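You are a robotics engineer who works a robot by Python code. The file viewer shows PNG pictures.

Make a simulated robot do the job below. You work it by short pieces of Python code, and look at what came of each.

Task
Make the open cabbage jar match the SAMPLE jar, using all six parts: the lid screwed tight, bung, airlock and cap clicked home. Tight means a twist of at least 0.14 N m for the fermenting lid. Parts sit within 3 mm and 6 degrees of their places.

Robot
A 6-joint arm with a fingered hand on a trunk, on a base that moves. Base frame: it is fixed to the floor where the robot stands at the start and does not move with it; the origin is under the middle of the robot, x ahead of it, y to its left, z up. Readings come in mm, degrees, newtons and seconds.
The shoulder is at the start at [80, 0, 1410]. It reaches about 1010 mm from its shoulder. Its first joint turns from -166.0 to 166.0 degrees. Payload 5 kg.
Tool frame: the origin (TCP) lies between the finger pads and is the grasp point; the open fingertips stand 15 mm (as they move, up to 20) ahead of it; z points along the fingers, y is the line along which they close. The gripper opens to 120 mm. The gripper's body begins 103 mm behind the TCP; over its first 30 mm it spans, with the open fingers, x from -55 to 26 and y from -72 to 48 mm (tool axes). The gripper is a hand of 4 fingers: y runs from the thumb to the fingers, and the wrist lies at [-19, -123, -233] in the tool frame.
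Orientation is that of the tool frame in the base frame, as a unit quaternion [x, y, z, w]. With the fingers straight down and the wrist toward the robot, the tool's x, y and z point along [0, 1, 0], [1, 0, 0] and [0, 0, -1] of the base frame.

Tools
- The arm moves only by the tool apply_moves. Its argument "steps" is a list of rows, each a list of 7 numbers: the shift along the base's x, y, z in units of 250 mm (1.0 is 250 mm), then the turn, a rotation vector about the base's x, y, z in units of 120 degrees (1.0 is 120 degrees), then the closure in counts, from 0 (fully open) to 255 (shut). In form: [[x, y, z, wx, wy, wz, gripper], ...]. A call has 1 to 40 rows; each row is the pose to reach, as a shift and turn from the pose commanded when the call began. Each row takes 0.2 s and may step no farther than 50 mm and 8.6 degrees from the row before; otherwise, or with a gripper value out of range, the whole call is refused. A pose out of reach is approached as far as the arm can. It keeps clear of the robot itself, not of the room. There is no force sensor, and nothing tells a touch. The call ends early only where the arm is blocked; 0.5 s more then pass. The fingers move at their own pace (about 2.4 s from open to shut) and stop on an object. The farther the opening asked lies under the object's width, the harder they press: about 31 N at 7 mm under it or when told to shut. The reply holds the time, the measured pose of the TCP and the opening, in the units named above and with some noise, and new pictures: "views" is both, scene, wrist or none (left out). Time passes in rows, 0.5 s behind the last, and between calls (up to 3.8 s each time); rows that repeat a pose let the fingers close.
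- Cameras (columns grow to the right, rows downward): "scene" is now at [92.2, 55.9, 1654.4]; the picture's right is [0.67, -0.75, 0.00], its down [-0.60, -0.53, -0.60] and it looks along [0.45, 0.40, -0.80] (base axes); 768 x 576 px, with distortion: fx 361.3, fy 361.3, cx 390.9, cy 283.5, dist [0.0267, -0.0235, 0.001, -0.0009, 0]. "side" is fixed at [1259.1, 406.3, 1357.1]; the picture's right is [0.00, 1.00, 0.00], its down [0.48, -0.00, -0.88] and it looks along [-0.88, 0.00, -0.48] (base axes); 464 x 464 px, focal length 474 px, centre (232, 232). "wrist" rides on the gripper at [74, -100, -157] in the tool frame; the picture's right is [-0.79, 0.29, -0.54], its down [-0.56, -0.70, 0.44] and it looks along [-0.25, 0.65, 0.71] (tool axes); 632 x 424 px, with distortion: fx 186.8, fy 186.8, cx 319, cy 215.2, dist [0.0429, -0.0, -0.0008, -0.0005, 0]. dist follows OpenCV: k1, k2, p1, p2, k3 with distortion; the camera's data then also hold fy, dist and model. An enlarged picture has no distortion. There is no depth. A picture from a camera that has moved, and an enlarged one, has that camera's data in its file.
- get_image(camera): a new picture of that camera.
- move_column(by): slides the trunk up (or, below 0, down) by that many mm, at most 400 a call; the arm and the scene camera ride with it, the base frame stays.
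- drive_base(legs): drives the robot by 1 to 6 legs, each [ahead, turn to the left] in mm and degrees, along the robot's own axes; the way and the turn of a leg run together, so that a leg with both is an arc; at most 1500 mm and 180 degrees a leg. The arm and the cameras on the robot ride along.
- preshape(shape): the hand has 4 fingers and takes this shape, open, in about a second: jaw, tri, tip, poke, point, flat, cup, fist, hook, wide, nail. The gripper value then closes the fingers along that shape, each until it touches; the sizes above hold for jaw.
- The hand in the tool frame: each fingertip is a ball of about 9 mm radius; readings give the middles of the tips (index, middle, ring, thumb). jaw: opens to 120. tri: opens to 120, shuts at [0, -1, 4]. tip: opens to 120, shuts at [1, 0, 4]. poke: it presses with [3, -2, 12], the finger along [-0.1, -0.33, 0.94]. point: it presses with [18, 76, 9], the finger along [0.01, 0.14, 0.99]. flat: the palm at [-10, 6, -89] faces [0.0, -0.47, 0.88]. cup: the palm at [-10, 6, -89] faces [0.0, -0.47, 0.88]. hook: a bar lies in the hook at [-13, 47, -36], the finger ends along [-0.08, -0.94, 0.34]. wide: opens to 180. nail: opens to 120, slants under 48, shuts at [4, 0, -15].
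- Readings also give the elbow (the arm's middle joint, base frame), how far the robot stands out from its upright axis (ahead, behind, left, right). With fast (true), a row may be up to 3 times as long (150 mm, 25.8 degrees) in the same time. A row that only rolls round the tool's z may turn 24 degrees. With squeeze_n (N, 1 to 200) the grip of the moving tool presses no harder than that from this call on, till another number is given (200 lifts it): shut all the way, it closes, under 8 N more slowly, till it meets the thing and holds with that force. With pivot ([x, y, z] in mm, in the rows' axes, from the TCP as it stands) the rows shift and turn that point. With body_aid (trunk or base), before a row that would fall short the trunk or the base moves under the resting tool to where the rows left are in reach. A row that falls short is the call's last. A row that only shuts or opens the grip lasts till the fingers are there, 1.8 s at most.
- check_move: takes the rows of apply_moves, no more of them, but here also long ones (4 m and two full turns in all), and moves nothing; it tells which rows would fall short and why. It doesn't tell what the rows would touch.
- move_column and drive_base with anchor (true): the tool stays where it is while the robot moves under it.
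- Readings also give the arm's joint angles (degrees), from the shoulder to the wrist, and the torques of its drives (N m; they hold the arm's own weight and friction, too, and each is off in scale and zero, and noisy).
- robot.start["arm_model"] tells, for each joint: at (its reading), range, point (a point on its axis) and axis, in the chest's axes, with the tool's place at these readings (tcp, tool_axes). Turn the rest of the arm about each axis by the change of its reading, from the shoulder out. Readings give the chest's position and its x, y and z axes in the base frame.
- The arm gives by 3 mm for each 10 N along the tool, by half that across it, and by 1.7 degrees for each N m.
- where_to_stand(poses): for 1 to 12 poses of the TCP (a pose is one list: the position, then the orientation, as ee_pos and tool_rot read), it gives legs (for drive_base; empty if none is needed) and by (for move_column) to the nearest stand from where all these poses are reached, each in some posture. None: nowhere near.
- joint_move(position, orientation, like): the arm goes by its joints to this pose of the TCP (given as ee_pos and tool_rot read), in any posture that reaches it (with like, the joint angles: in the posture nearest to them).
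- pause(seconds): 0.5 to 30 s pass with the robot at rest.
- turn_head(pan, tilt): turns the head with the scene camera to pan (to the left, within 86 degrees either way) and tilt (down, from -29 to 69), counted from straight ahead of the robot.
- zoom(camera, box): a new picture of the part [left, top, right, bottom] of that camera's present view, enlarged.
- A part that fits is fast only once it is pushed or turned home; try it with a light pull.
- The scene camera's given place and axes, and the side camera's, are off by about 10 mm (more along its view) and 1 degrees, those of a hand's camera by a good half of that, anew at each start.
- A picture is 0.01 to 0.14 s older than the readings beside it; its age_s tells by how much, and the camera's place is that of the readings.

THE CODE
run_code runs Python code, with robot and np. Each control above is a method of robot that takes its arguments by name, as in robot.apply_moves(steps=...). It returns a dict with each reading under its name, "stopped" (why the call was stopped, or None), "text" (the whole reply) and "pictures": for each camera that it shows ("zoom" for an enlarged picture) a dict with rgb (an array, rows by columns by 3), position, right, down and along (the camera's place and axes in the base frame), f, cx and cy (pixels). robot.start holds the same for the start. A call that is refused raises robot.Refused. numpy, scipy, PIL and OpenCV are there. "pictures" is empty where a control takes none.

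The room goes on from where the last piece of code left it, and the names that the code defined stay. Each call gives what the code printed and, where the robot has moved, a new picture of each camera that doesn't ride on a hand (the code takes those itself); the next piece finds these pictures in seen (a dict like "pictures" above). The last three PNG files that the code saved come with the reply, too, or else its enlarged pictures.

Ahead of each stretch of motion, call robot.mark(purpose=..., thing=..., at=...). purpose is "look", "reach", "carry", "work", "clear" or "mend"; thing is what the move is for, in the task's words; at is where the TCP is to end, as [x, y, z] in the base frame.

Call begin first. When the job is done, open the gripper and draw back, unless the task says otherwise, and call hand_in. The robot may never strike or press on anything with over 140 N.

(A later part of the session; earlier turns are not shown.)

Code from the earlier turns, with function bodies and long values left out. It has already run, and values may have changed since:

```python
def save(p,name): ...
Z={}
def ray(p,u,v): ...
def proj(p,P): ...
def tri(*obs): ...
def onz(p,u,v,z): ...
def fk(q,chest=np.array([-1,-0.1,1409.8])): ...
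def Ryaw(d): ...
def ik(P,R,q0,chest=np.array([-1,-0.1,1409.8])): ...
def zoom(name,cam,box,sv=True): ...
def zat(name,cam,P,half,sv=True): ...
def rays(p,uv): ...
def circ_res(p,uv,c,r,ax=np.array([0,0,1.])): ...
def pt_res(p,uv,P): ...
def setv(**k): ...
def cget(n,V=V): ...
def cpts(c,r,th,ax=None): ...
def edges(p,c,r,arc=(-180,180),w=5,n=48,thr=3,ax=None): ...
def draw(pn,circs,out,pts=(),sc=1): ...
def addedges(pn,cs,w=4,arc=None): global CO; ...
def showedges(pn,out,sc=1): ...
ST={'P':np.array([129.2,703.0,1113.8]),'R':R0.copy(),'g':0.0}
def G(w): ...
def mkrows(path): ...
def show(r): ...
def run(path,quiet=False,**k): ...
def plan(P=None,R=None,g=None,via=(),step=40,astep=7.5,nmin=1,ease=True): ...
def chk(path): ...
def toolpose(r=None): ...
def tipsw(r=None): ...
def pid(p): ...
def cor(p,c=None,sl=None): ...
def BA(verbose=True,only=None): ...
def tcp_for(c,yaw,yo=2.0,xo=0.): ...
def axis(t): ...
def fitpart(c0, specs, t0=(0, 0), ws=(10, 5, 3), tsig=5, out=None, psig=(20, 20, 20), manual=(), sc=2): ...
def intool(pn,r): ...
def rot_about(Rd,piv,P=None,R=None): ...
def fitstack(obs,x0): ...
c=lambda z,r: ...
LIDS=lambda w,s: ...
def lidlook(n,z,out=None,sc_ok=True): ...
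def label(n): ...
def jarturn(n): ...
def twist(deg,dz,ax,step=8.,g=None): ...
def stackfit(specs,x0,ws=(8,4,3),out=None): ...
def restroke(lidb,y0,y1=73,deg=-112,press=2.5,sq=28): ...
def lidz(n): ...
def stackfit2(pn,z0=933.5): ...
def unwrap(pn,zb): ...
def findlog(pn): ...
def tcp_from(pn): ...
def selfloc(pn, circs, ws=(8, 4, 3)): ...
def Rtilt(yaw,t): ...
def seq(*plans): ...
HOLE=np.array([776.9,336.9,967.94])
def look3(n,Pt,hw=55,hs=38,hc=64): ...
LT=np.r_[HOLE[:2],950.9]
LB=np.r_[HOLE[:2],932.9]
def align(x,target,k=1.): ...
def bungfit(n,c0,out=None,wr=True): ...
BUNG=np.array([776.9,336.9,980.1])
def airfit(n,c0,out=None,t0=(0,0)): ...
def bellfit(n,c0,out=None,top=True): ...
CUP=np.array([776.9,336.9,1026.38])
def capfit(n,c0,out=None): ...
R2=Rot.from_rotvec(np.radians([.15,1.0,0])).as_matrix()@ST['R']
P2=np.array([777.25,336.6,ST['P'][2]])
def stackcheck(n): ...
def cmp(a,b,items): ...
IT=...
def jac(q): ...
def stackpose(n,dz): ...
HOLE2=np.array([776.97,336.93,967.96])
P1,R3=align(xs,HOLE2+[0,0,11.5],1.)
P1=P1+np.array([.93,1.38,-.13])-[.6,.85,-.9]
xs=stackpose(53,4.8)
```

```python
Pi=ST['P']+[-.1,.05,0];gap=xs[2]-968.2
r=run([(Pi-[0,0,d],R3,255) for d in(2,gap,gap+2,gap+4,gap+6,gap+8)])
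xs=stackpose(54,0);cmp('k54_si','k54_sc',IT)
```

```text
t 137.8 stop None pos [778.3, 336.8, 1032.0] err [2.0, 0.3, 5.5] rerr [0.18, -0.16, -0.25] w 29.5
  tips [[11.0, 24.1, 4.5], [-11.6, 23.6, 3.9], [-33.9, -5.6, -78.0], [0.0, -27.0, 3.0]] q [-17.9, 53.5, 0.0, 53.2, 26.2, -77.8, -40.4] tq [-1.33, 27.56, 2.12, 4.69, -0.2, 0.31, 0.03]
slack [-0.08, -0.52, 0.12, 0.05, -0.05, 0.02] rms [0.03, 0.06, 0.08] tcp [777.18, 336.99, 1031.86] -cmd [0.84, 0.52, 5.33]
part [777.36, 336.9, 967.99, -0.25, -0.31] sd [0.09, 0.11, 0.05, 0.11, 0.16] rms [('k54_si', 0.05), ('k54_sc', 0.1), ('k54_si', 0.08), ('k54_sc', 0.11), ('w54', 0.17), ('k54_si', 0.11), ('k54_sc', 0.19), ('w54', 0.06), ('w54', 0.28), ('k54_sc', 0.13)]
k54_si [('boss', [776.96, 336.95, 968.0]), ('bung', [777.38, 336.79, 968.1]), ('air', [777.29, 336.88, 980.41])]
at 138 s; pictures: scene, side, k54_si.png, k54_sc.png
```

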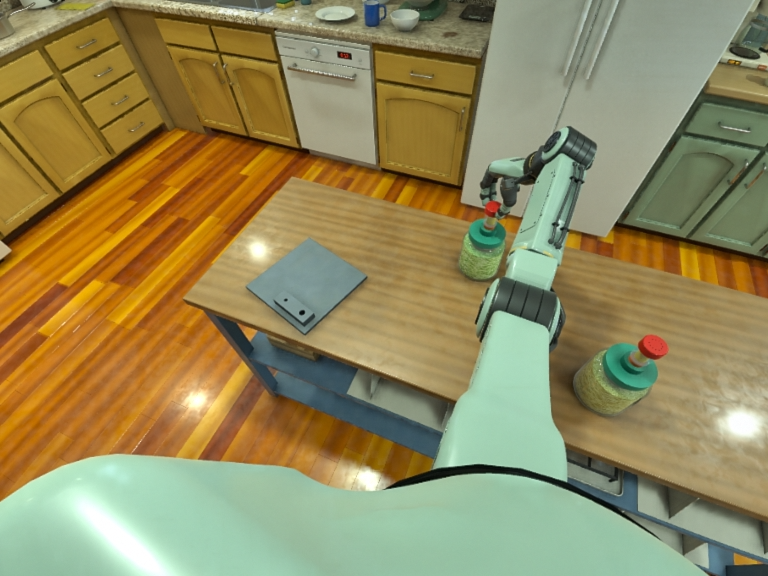

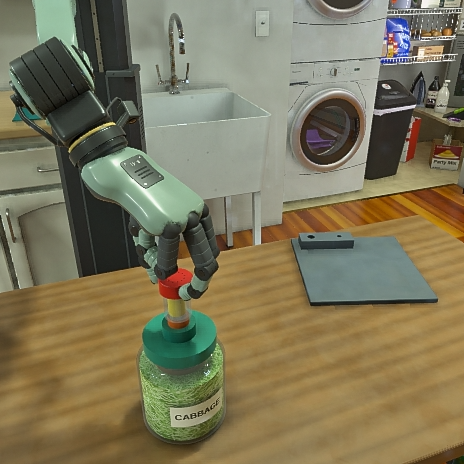

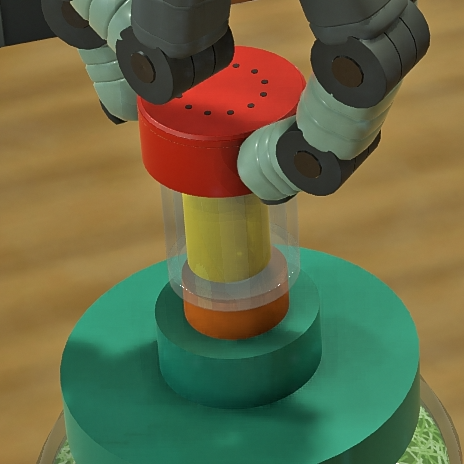

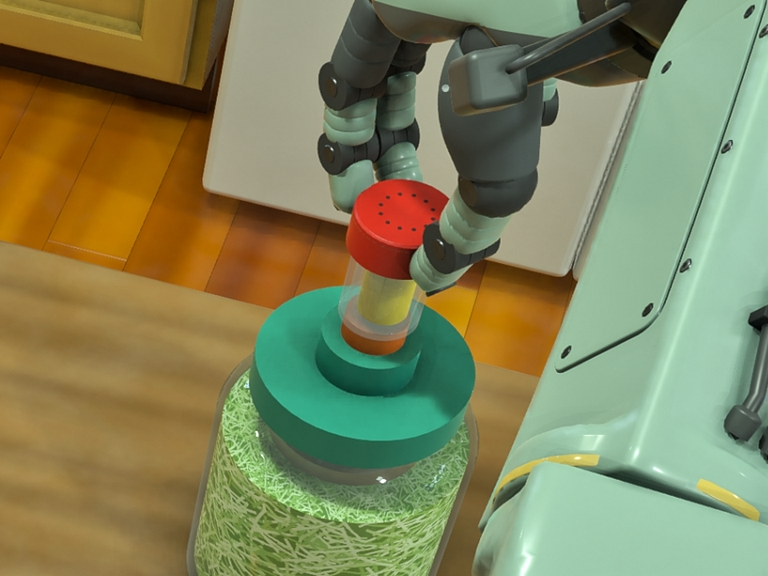

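```python
r=run([(Pi-[0,0,d],R3,255) for d in(gap+10.5,gap+13,gap+15)])
xs=stackpose(55,0);cmp('k55_si','k55_sc',IT)
```

```text
t 138.8 stop None pos [777.6, 336.8, 1032.0] err [1.3, 0.3, 12.5] rerr [0.31, -0.56, -0.14] w 29.6
  tips [[11.0, 24.1, 4.5], [-11.6, 23.6, 3.9], [-33.9, -5.6, -78.0], [0.0, -27.0, 3.0]] q [-17.9, 53.5, 0.0, 52.9, 26.4, -77.1, -40.7] tq [-1.1, 20.71, 1.93, 0.89, -1.28, -0.48, -0.06]
slack [-0.9, 0.02, 0.42, 0.01, -0.05, -0.0] rms [0.04, 0.06, 0.09] tcp [777.28, 337.0, 1031.23] -cmd [0.94, 0.53, 11.71]
part [777.38, 336.88, 967.98, -0.18, -0.26] sd [0.09, 0.11, 0.05, 0.11, 0.15] rms [('k55_si', 0.06), ('k55_sc', 0.09), ('k55_si', 0.08), ('k55_sc', 0.08), ('w55', 0.15), ('k55_si', 0.09), ('k55_sc', 0.16), ('w55', 0.09), ('w55', 0.16), ('k55_sc', 0.17)]
k55_si [('boss', [776.99, 336.93, 967.98]), ('bung', [777.39, 336.78, 968.07]), ('air', [777.34, 336.85, 980.38])]
at 139 s; pictures: scene, side, k55_si.png, k55_sc.png
```

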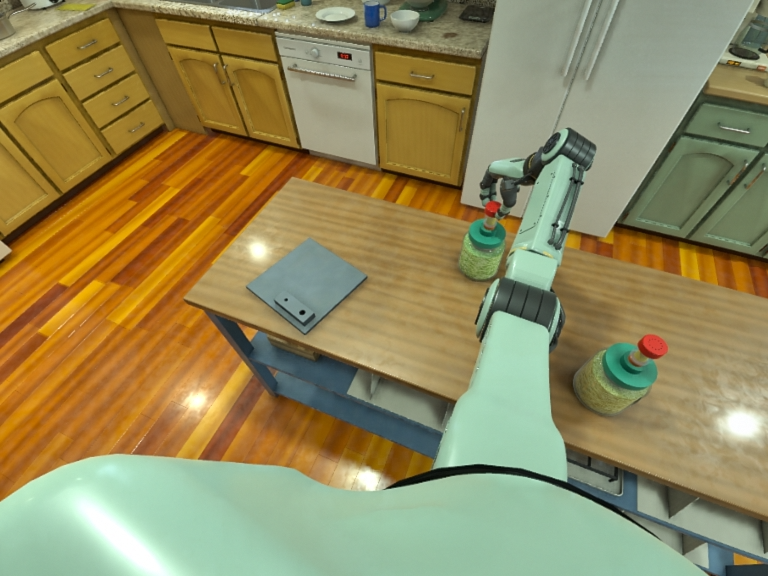

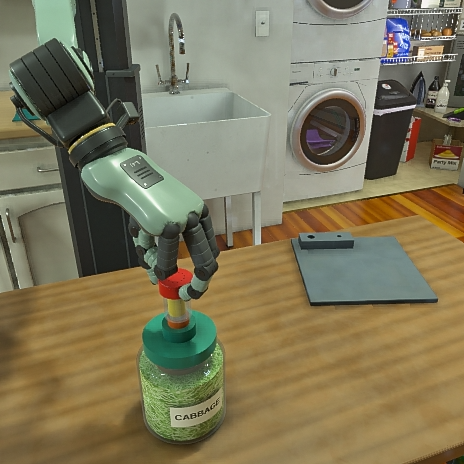

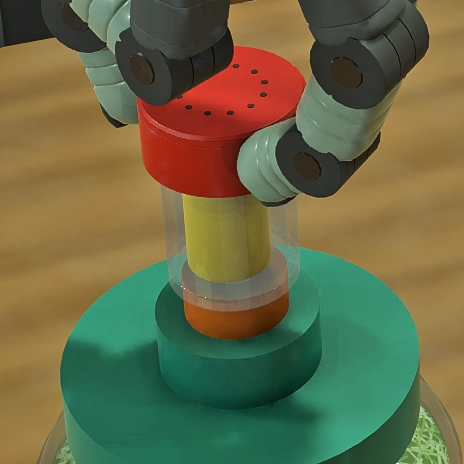

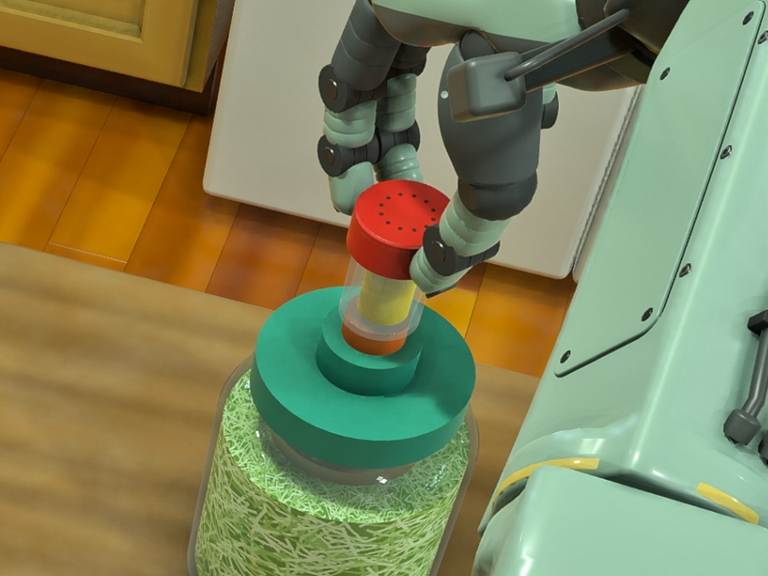

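```python
r=run([(np.r_[Pi[:2],z],R3,255) for z in(1025,1030,1033,1034.3,1035.2)])
xs=stackpose(56,0.5);cmp('k56_si','k56_sc',IT)
```

```text
t 140.1 stop None pos [776.7, 336.2, 1035.4] err [0.4, -0.3, 0.2] rerr [-0.01, 0.01, -0.13] w 29.3
  tips [[12.2, 24.1, 5.1], [-11.6, 23.6, 3.9], [-33.9, -5.6, -78.0], [0.0, -27.0, 3.0]] q [-18.0, 53.6, 0.0, 53.7, 26.1, -78.6, -40.0] tq [-1.36, 36.04, 2.03, 8.03, 0.81, 1.36, 0.15]
slack [0.54, 0.75, 0.48, -0.09, 0.1, -0.04] rms [0.03, 0.15, 0.08] tcp [776.46, 337.05, 1034.71] -cmd [0.12, 0.58, -0.49]
part [776.52, 336.67, 970.0, -0.36, 0.15] sd [0.09, 0.11, 0.05, 0.12, 0.16] rms [('k56_si', 0.03), ('k56_sc', 0.45), ('k56_si', 0.09), ('k56_sc', 0.07), ('w56', 0.24), ('k56_si', 0.13), ('k56_sc', 0.14), ('w56', 0.09), ('w56', 0.21), ('k56_sc', 0.24)]
k56_si [('boss', [776.93, 336.91, 967.96]), ('bung', [776.42, 336.7, 969.94]), ('air', [776.39, 336.78, 982.43])]
at 140 s; pictures: scene, side, k56_si.png, k56_sc.png
```

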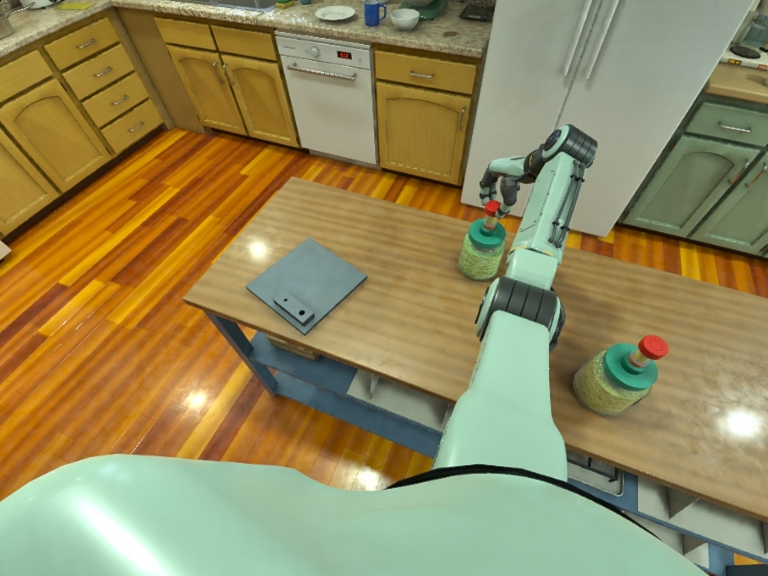

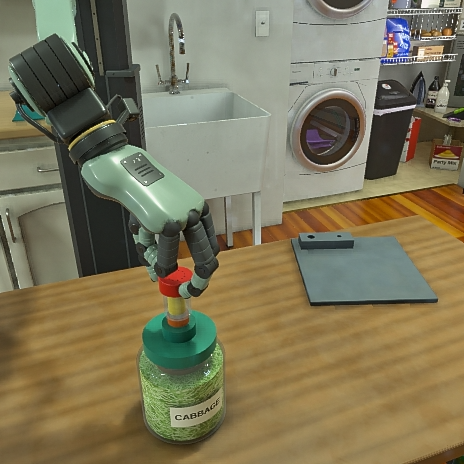

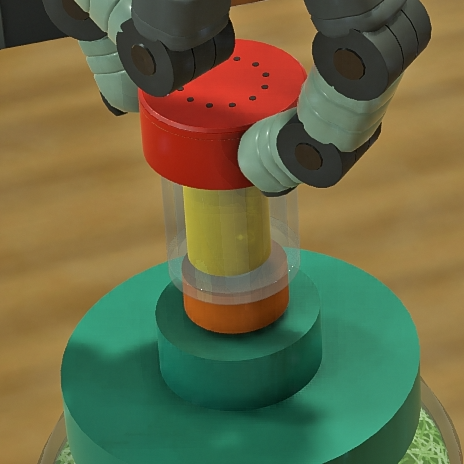

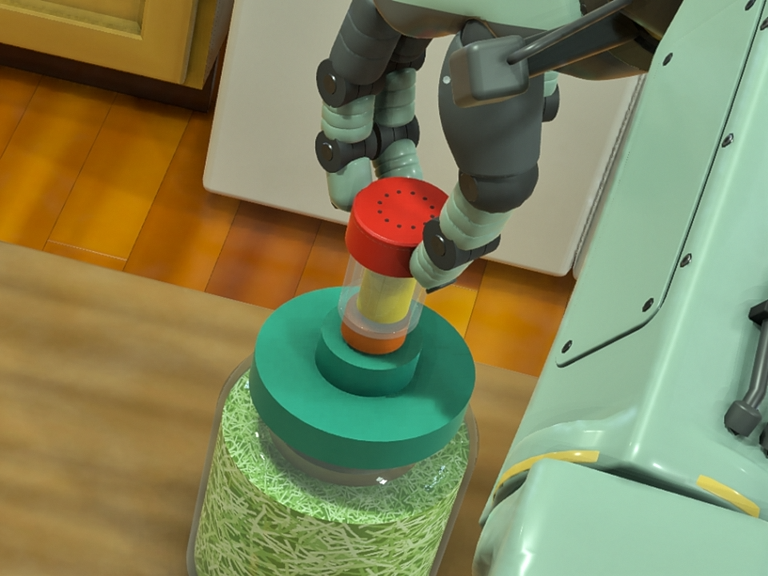

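```python
XY=Pi[:2]+[.2,.1]
robot.mark(purpose='mend',thing='bung',at=[*map(float,XY),1036.])
r=run([(np.r_[XY,z],R3,255) for z in(1041,1053,1066,1066,1055,1047,1042.5,1039,1036.5)])
xs=stackpose(57,2.3);cmp('k57_si','k57_sc',IT)
```

```text
t 142.2 stop None pos [777.1, 336.7, 1036.6] err [0.6, 0.1, 0.1] rerr [-0.04, -0.11, -0.1] w 29.0
  tips [[12.2, 24.1, 5.1], [-11.6, 23.6, 3.9], [-33.9, -5.6, -78.0], [0.0, -27.0, 3.0]] q [-18.0, 53.8, 0.0, 53.5, 26.1, -78.6, -40.0] tq [-1.16, 35.74, 2.24, 8.56, 0.84, 1.41, 0.14]
slack [0.59, -0.06, 0.59, 0.01, 0.07, -0.02] rms [0.03, 0.15, 0.07] tcp [776.89, 337.26, 1035.82] -cmd [0.35, 0.69, -0.68]
part [776.59, 337.05, 971.22, -0.05, 0.06] sd [0.09, 0.11, 0.05, 0.11, 0.16] rms [('k57_si', 0.04), ('k57_sc', 0.06), ('k57_si', 0.1), ('k57_sc', 0.07), ('w57', 0.25), ('k57_si', 0.13), ('k57_sc', 0.16), ('w57', 0.06), ('w57', 0.23), ('k57_sc', 0.21)]
k57_si [('boss', [776.92, 336.95, 967.96]), ('bung', [778.0, 337.62, 969.77]), ('air', [776.67, 337.18, 983.57])]
at 142 s; pictures: scene, side, k57_si.png, k57_sc.png
```

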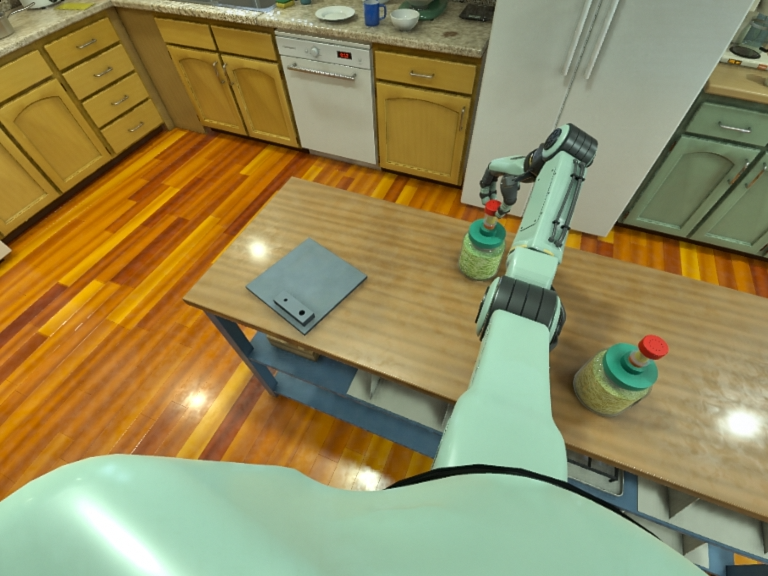

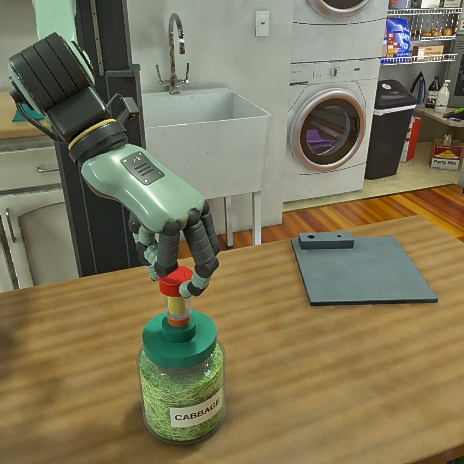

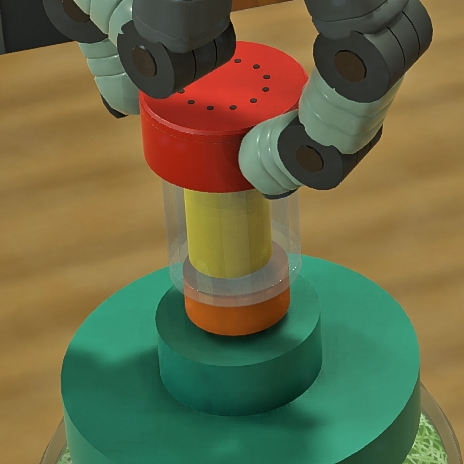

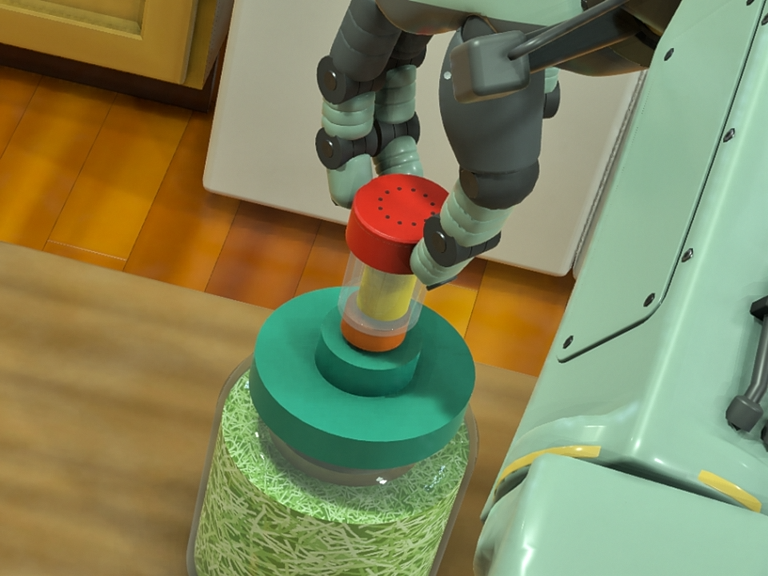

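```python
Pq=np.r_[XY+[.25,-.1],1035.7];op=G(52)
r=run([(Pq,R3,255),(Pq,R3,op),(Pq+[0,0,9],R3,op),(Pq+[0,0,24],R3,op)])
xs=stackpose(58,.3);cmp('k58_si','k58_sc',IT)
```

```text
t 144.5 stop None pos [777.6, 337.9, 1060.1] err [0.8, 1.4, 0.4] rerr [-0.12, 0.03, 0.01] w 52.4
  tips [[12.3, 35.5, 4.8], [-10.5, 35.2, 5.1], [-33.1, -7.4, -64.9], [-0.3, -35.7, 3.1]] q [-18.0, 54.9, 0.0, 55.2, 25.8, -81.1, -38.7] tq [-1.41, 36.81, 2.09, 8.0, 0.84, 1.38, 0.17]
slack [-0.39, -0.01, -0.08, -0.02, -0.08, 0.01] rms [0.04, 0.14, 0.13] tcp [777.14, 337.86, 1058.36] -cmd [0.36, 1.39, -1.34]
part [776.55, 336.68, 969.33, 0.04, -0.08] sd [0.1, 0.11, 0.05, 0.12, 0.15] rms [('k58_si', 0.05), ('k58_sc', 0.53), ('k58_si', 0.06), ('k58_sc', 0.08), ('w58', 0.28), ('k58_si', 0.11), ('k58_sc', 0.13), ('w58', 0.09), ('w58', 0.13), ('k58_sc', 0.08)]
k58_si [('boss', [776.91, 336.93, 967.93]), ('bung', [776.14, 336.65, 968.94]), ('air', [776.63, 336.69, 981.77])]
at 144 s; pictures: scene, side, k58_si.png, k58_sc.png
```

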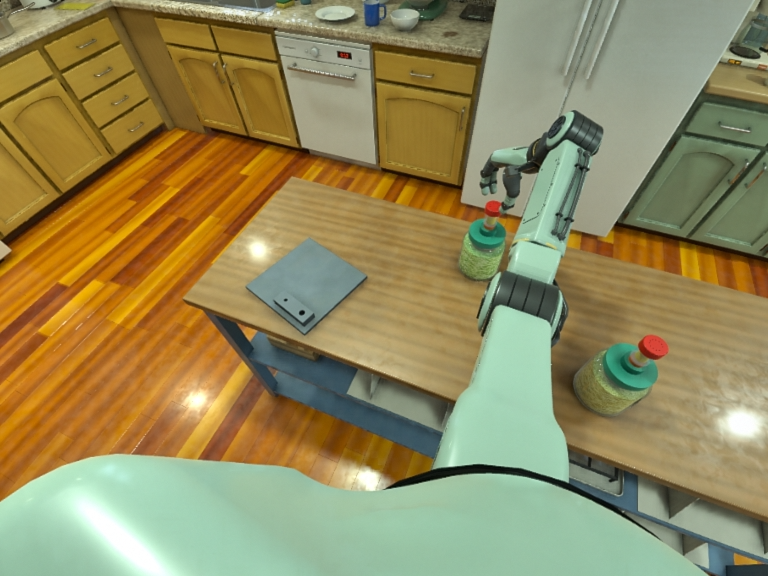

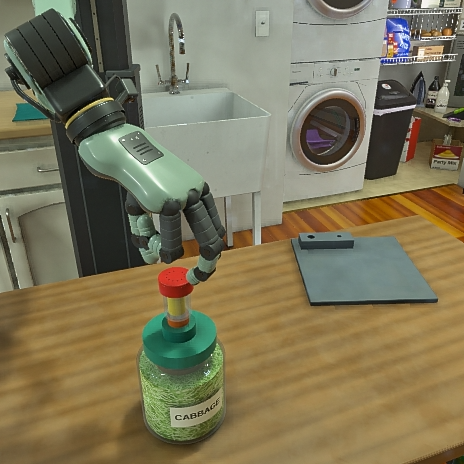

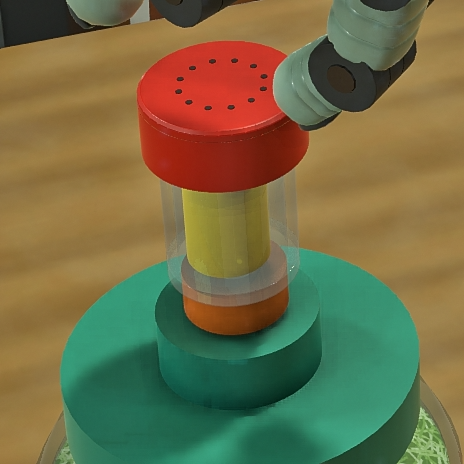

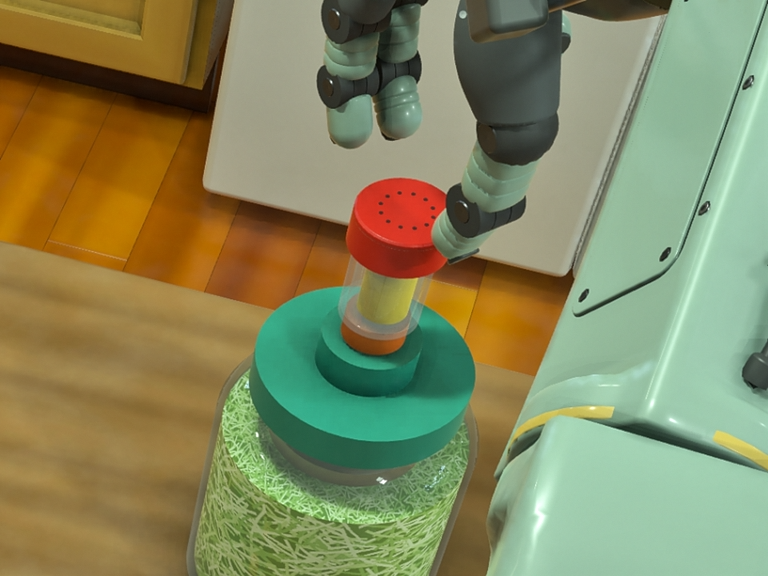

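```python
robot.mark(purpose='mend',thing='bung',at=[777.,339.,1050.])
R4=Ryaw(60);TOP=np.array([776.55,336.65,1038.6])
Tp=TOP-R4@np.array([3,-2,12])-[.45,.7,-.9]
r=run([(Tp+[0,0,17],R4,G(52))],quiet=True)
r=robot.preshape(shape='poke');print(r['fingertips'],r['grip_width'],r['ee_pos']);ST['g']=0
r=run(plan(Tp+[0,0,3],g=0,step=7))
look3(59,TOP+[0,0,5],70,42)
P,R=selfloc('w59',[(HOLE,22,(-90,40)),(LT,48.5,(-120,40)),(LB,48.5,(-50,10))])
tp=P+R@np.array(r['fingertips'][0]);print('index ball',tp,'top',TOP)
draw('h59_si',[(TOP,10.),(TOP,.3)],'a.png',proj(cor(Z['h59_si']),[tp,tp-[0,0,9]]),sc=2)
```

```text
[[2.8, 6.1, 5.2], [-12.9, -3.6, -54.0], [-32.5, -7.7, -59.4], [13.1, 0.2, -44.9]] 0.0 [780.8, 338.0, 1068.9]
t 148.0 stop None pos [779.7, 334.9, 1053.5] err [0.0, -1.3, -1.0] rerr [0.0, 0.0, -0.13] w 0.0
  tips [[4.3, 1.4, 4.6], [-12.5, -4.2, -56.2], [-33.1, -8.8, -64.7], [7.4, -3.5, -47.6]] q [-18.5, 55.4, 0.0, 54.0, 23.6, -80.8, -39.2] tq [-1.07, 36.14, 2.17, 8.62, 0.73, 1.41, 0.15]
slack [0.25, -0.37, 0.26, 0.08, 0.08, -0.01] rms [0.03, 0.16] tcp [780.05, 335.71, 1053.45] -cmd [0.35, -0.47, -1.05]
index ball [ 777.   339.1 1048.8] top [ 776.5  336.6 1038.6]
at 148 s; pictures: scene, side, h59_si.png, h59_sc.png, a.png
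```

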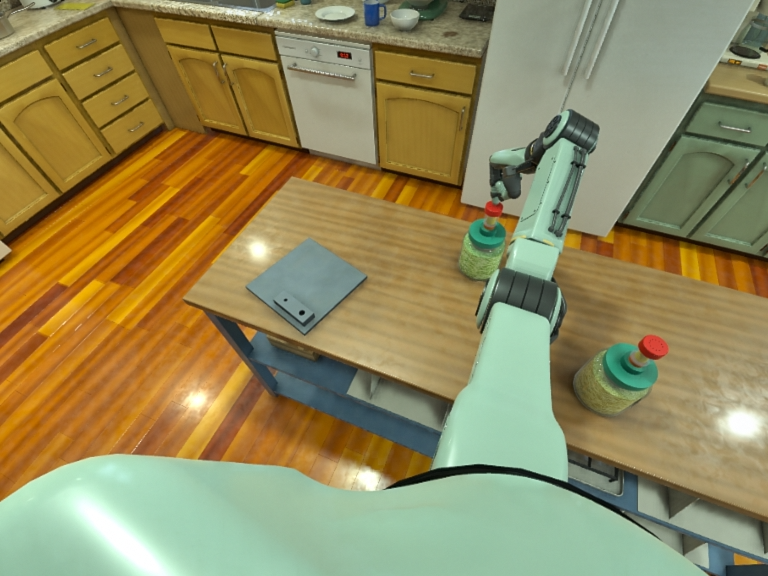

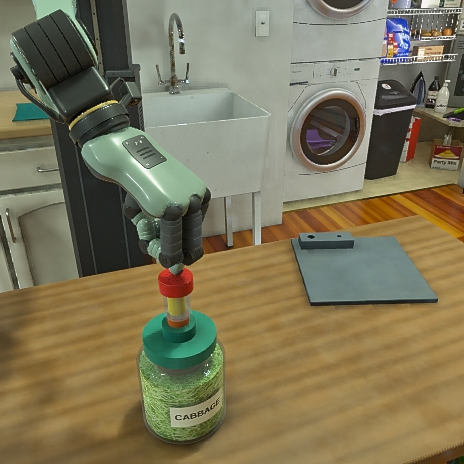

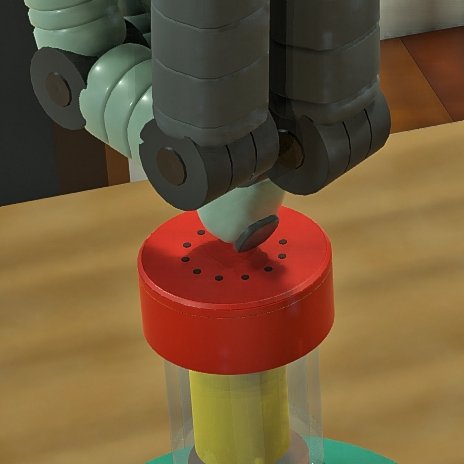

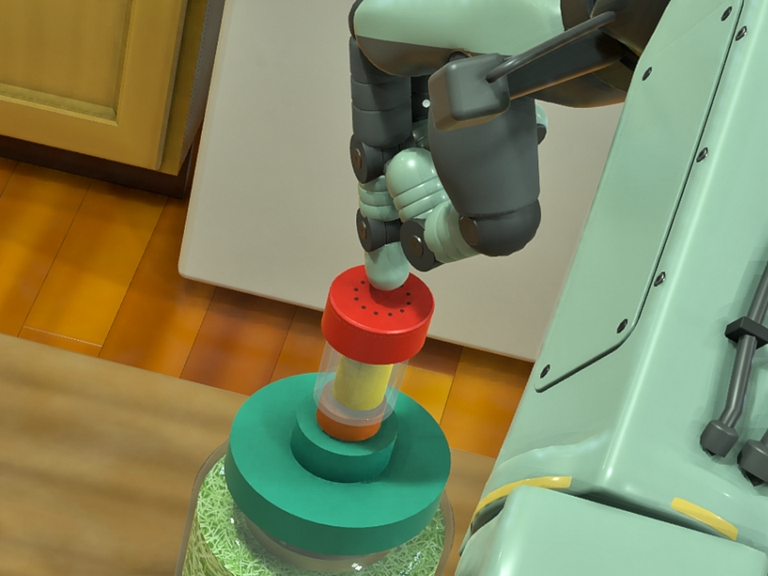

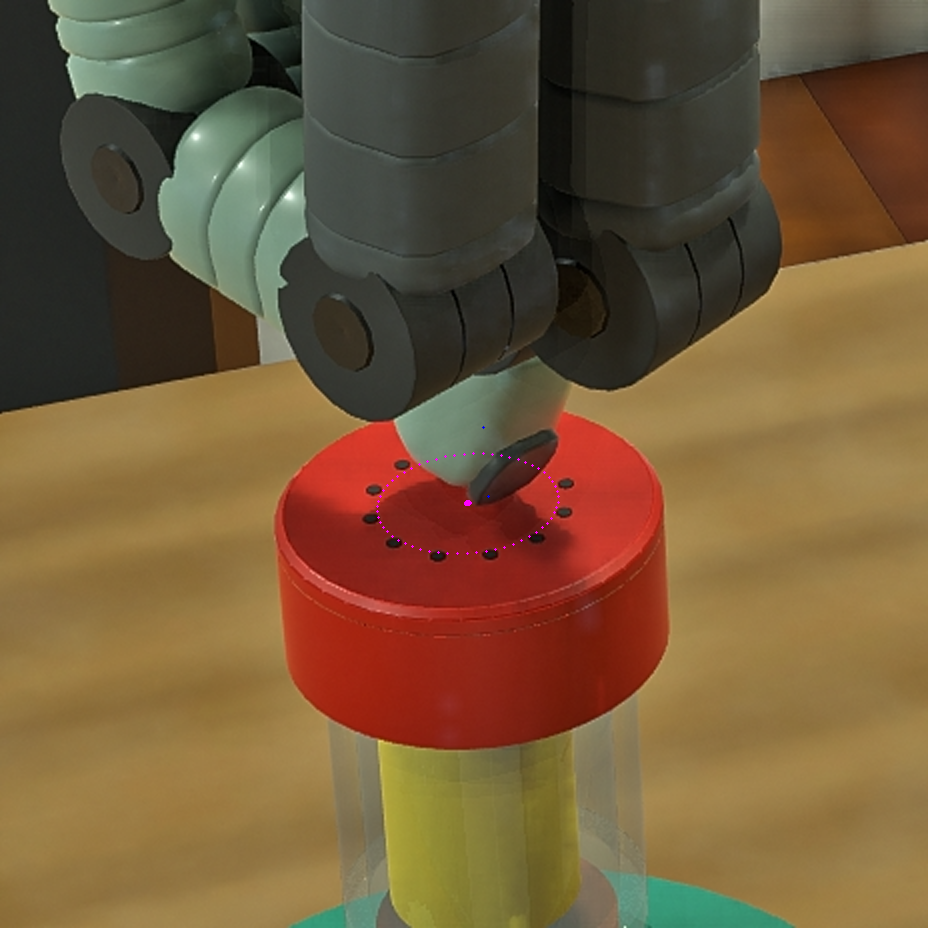

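```python
print(tri((cor(Z['h59_sc']),388,269),(cor(Z['h59_si']),238,211)))
Pp=ST['P']+[-.2,-2.0,0];ty=R4[:,1]
robot.mark(purpose='mend',thing='bung',at=(Pp-[0,0,2.4]).tolist())
r=run([(Pp,R4,0)]+[(Pp-[0,0,d]+ty*.06*max(0,d-1.2),R4,0) for d in(1.5,3.5,5.5,7.5,9,10.5)])
xs=stackpose(60,.2);cmp('k60_si','k60_sc',IT)
```

```text
(array([ 779.1,  338.5, 1050.8]), [0.12773726386740622, 0.12773726386740886])
t 149.7 stop None pos [780.5, 334.7, 1049.1] err [0.7, 0.0, 5.1] rerr [0.13, -0.39, -0.13] w 0.0
  tips [[4.0, -0.4, 4.4], [-12.5, -4.2, -56.2], [-33.1, -8.8, -64.7], [7.4, -3.5, -47.6]] q [-18.5, 55.1, 0.0, 53.5, 23.9, -79.8, -39.7] tq [-1.13, 29.5, 2.3, 5.35, -0.01, 0.56, 0.1]
slack [-0.6, -0.34, 0.4, 0.05, -0.09, 0.02] rms [0.04, 0.17, 0.08] tcp [780.33, 335.35, 1048.79] -cmd [0.55, 0.69, 4.79]
part [776.68, 336.61, 968.0, -0.21, -0.15] sd [0.09, 0.11, 0.05, 0.11, 0.15] rms [('k60_si', 0.03), ('k60_sc', 0.05), ('k60_si', 0.09), ('k60_sc', 0.06), ('w60', 0.18), ('k60_si', 0.14), ('k60_sc', 0.16), ('w60', 0.08), ('w60', 0.39), ('k60_sc', 0.43)]
k60_si [('boss', [776.9, 336.92, 967.92]), ('bung', [776.64, 336.56, 968.02]), ('air', [776.58, 336.64, 980.35])]
at 150 s; pictures: scene, side, k60_si.png, k60_sc.png
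```

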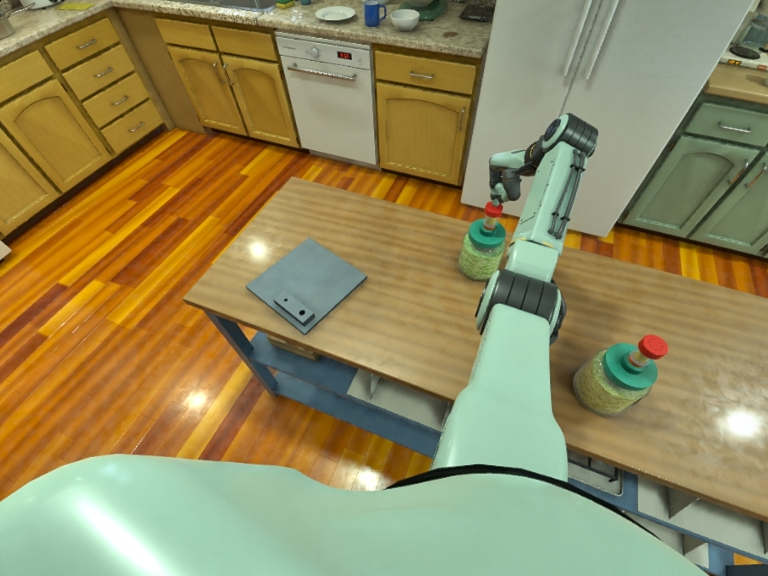

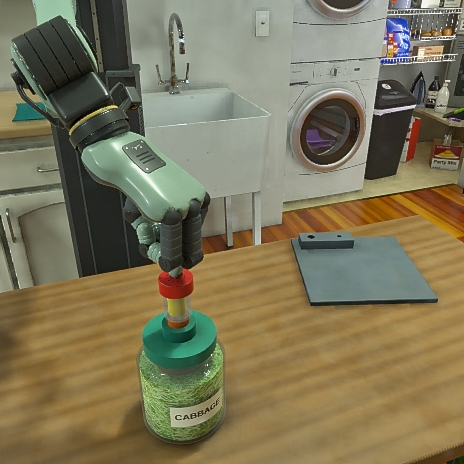

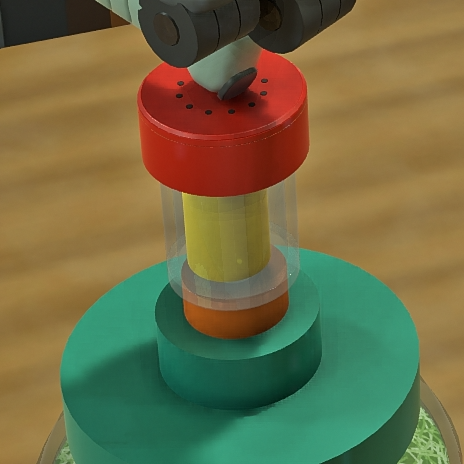

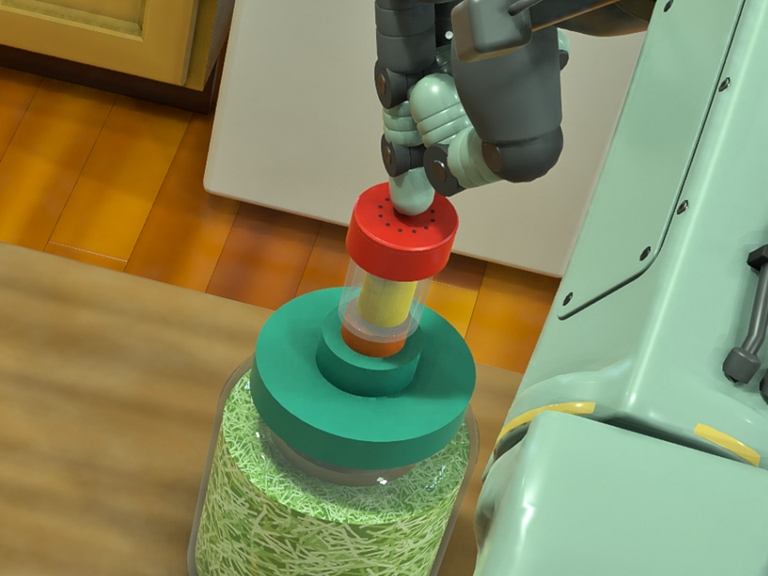

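```python
r=run([(Pp-[0,0,d]+ty*.06*max(0,d-1.2),R4,0) for d in(7,3.5,0,-5)])
xs=stackpose(61,.2);cmp('k61_si','k61_sc',IT)
```

```text
t 150.9 stop None pos [780.6, 334.7, 1059.0] err [1.1, 0.5, -0.5] rerr [-0.25, -0.05, -0.02] w 0.0
  tips [[4.4, -0.8, 2.9], [-12.5, -4.2, -56.2], [-33.1, -8.8, -64.7], [7.0, -4.8, -48.1]] q [-18.5, 55.5, 0.0, 54.6, 23.6, -81.4, -39.0] tq [-1.35, 35.9, 2.05, 8.1, 0.67, 1.29, 0.15]
slack [-0.14, 0.31, 0.65, -0.04, 0.04, -0.04] rms [0.05, 0.14, 0.22] tcp [779.86, 334.81, 1058.43] -cmd [0.36, 0.63, -1.07]
part [776.64, 336.64, 968.0, -0.09, -0.14] sd [0.09, 0.11, 0.05, 0.11, 0.14] rms [('k61_si', 0.04), ('k61_sc', 0.04), ('k61_si', 0.07), ('k61_sc', 0.06), ('w61', 0.26), ('k61_si', 0.1), ('k61_sc', 0.15), ('w61', 0.11), ('w61', 0.38), ('k61_sc', 0.43)]
k61_si [('boss', [776.89, 336.94, 967.92]), ('bung', [776.62, 336.57, 968.01]), ('air', [776.59, 336.67, 980.37])]
at 151 s; pictures: scene, side, k61_si.png, k61_sc.png
```

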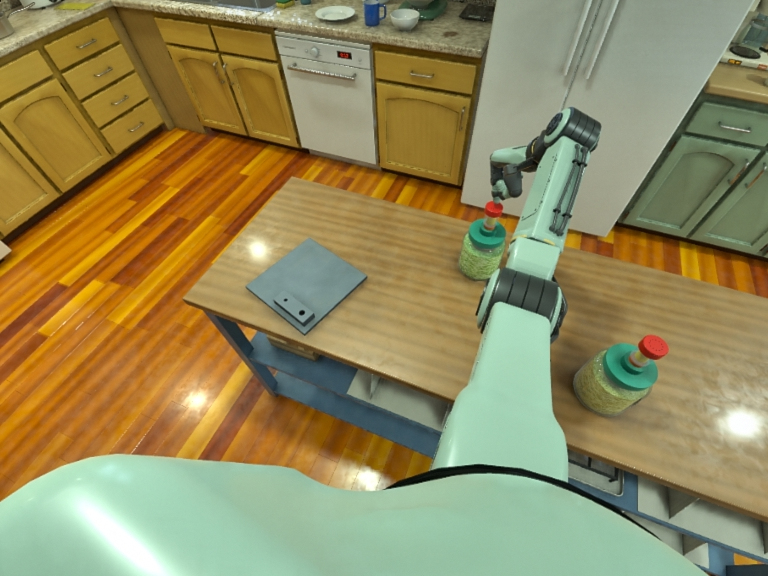

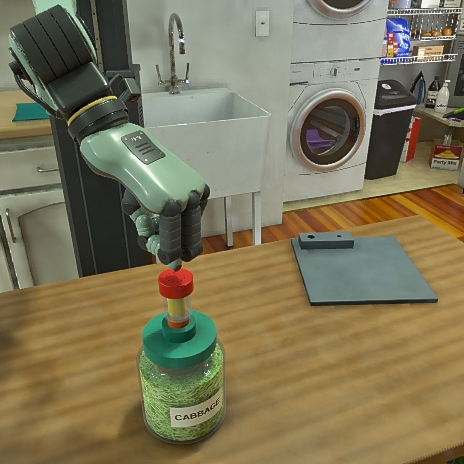

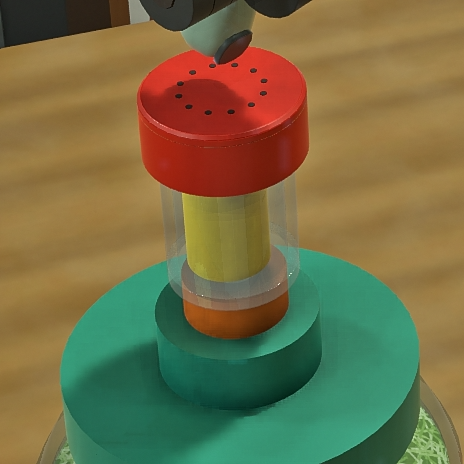

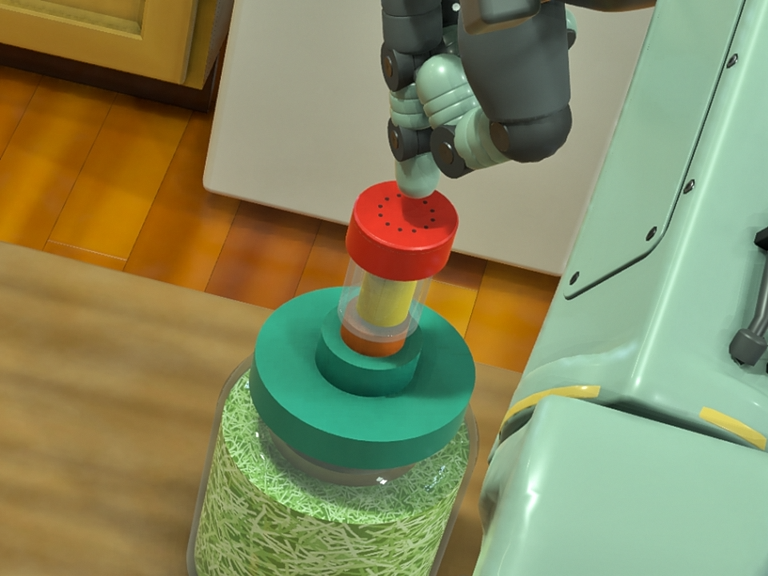

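```python
robot.mark(purpose='mend',thing='bung',at=[776.8,336.8,994.5])
C0=np.array([776.6,336.6]);Tl=np.r_[C0,995.]-R4@np.array([-.5,-.4,0])-[.45,.65,-1.0]
r=run([(np.r_[Tl[:2],1066.],R4,0)],quiet=True)
r=robot.preshape(shape='tri');ST['g']=0;print(r['fingertips'])
zs=[1062,1055,1046,1036,1025,1014,1005,999,Tl[2]]
r=run([(np.r_[Tl[:2],z],R4,G(w)) for z,w in zip(zs,[66,62,60,60,60,60,58,54,52])])
look3(62,BUNG+[0,0,25],85,48);cmp('h62_si','h62_sc',IT[:2])
P,R=selfloc('w62',[(HOLE,22,(-90,20)),(LT,48.5,(-110,30)),(LB,48.5,(-50,10))]);print('axis in tool',R.T@(np.r_[C0,990]-P))
```

```text
[[10.6, 64.5, 5.0], [-11.2, 62.6, 6.1], [-33.1, -8.8, -64.7], [-0.6, -66.6, 3.7]]
t 154.8 stop None pos [775.8, 336.4, 995.1] err [-0.1, -0.1, -0.9] rerr [-0.14, -0.08, -0.02] w 51.5
  tips [[11.7, 35.3, 5.0], [-12.1, 35.7, 3.6], [-32.4, -7.9, -65.7], [0.2, -36.2, 3.4]] q [-18.7, 52.6, 0.0, 49.8, 24.2, -74.2, -42.0] tq [-1.25, 35.4, 2.41, 8.49, 0.7, 1.36, 0.21]
h62_si [('boss', [776.98, 336.92, 967.99]), ('bung', [776.74, 336.59, 968.11])]
slack [-0.35, 1.22, 0.62, -0.09, 0.0, -0.03] rms [0.04, 0.09, 0.12] tcp [776.1, 336.59, 994.56] -cmd [0.18, 0.05, -1.44]
axis in tool [-0.4  0.3  4.6]
at 155 s; pictures: scene, side, w62.png, h62_si.png, h62_sc.png
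```

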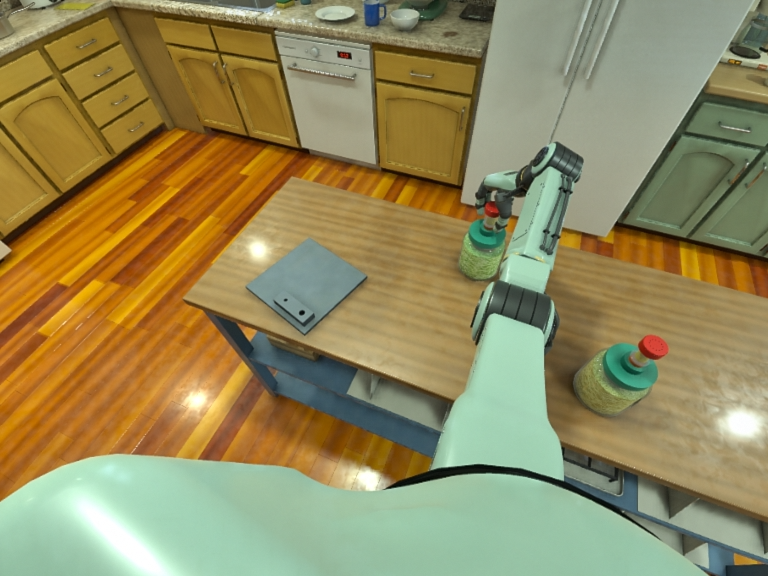

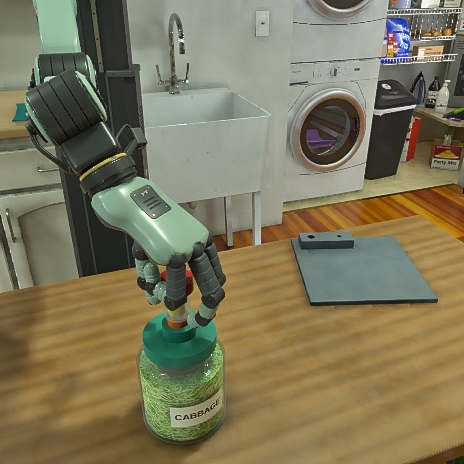

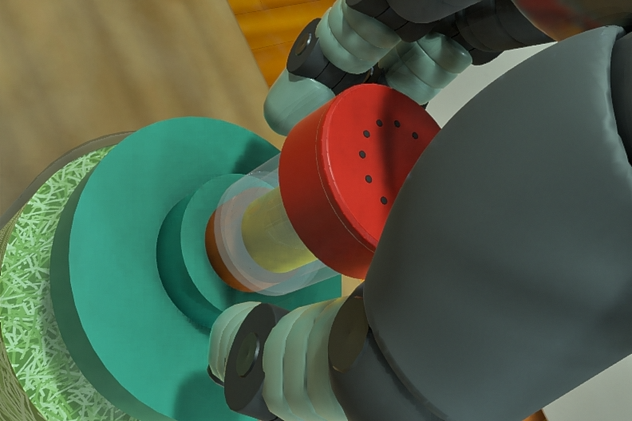

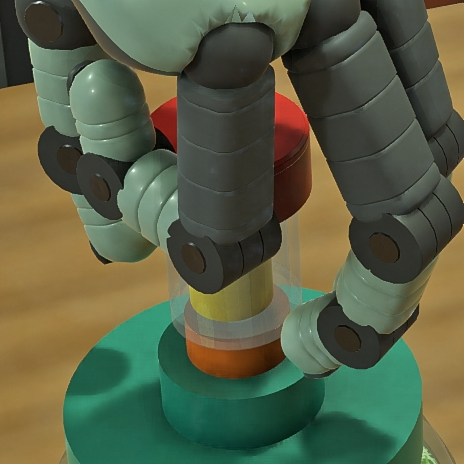

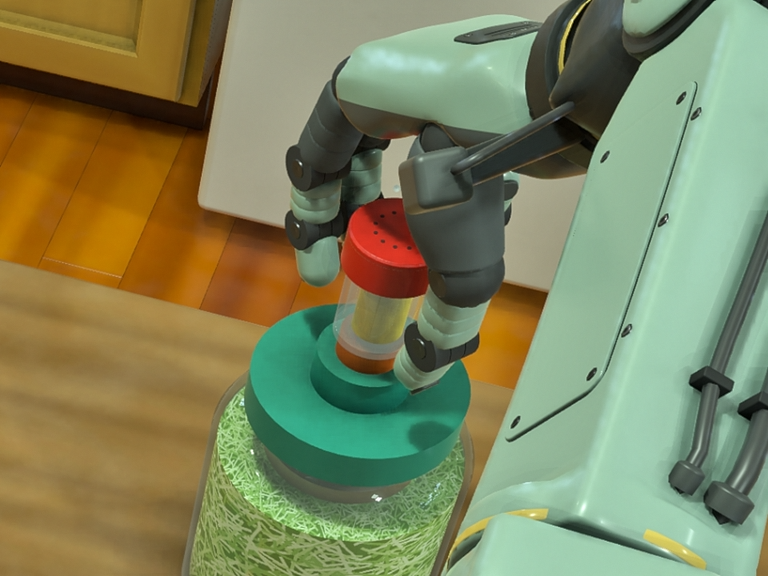

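```python
Pg=ST['P']+R4@np.array([.1,.6,0])
r=run([(Pg,R4,G(46)),(Pg,R4,255)],squeeze_n=7)
def lowlook(n):
    look3(n,BUNG+[0,0,20],85,45);cmp(f'h{n}_si',f'h{n}_sc',[('boss',np.r_[BUNG[:2],967.9],22,(-70,10)),('bung',np.r_[BUNG[:2],968.3],14.02,(-75,15)),('air',np.r_[BUNG[:2],980.8],17.6,(-75,5))])
    P,R=selfloc(f'w{n}',[(HOLE,22,(-90,0)),(LT,48.5,(-110,20)),(LB,48.5,(-50,10))])
    w,a,b=f'w{n}',f'h{n}_si',f'h{n}_sc'
    return fitpart(np.r_[HOLE[:2],968.3],[(a,0,14.02,(-75,15)),(b,0,14.02,(-75,15)),(w,0,14.02,(-60,0)),(a,12.38,17.6,(-75,5)),(b,12.38,17.6,(-75,5)),(w,12.38,17.6,(-60,0)),(b,51.3,21.4,(-80,20)),(w,51.3,21.4,(-65,10)),(w,68.8,21.4,(-150,-100)),(b,68.8,21.4,(-160,-95))],ws=(8,5,3))
xs=lowlook(63)
```

```text
t 156.6 stop None pos [777.2, 337.2, 994.2] err [1.1, 0.1, -1.8] rerr [-0.25, -0.05, -0.02] w 28.3
  tips [[12.2, 20.8, 5.3], [-11.5, 22.5, 3.8], [-32.4, -7.9, -65.7], [-0.3, -26.6, 4.1]] q [-18.8, 52.8, 0.0, 49.2, 24.2, -73.9, -42.1] tq [-1.21, 35.51, 2.16, 8.11, 0.75, 1.35, 0.1]
h63_si [('boss', [777.03, 337.0, 968.02]), ('bung', [777.58, 336.9, 968.32]), ('air', [777.65, 337.23, 980.68])]
slack [-0.49, -0.19, 0.4, 0.03, -0.04, -0.0] rms [0.05, 0.15, 0.12] tcp [776.81, 337.26, 994.16] -cmd [0.68, 0.14, -1.84]
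part [777.36, 336.67, 968.29, 0.48, 0.87] sd [0.08, 0.14, 0.06, 0.11, 0.17] rms [('h63_si', 0.05), ('h63_sc', 0.09), ('w63', 0.0), ('h63_si', 0.09), ('h63_sc', 0.06), ('w63', 0.05), ('h63_sc', 0.14), ('w63', 0.04), ('w63', 0.14), ('h63_sc', 0.15)]
at 157 s; pictures: scene, side, w63.png, h63_si.png, h63_sc.png
```

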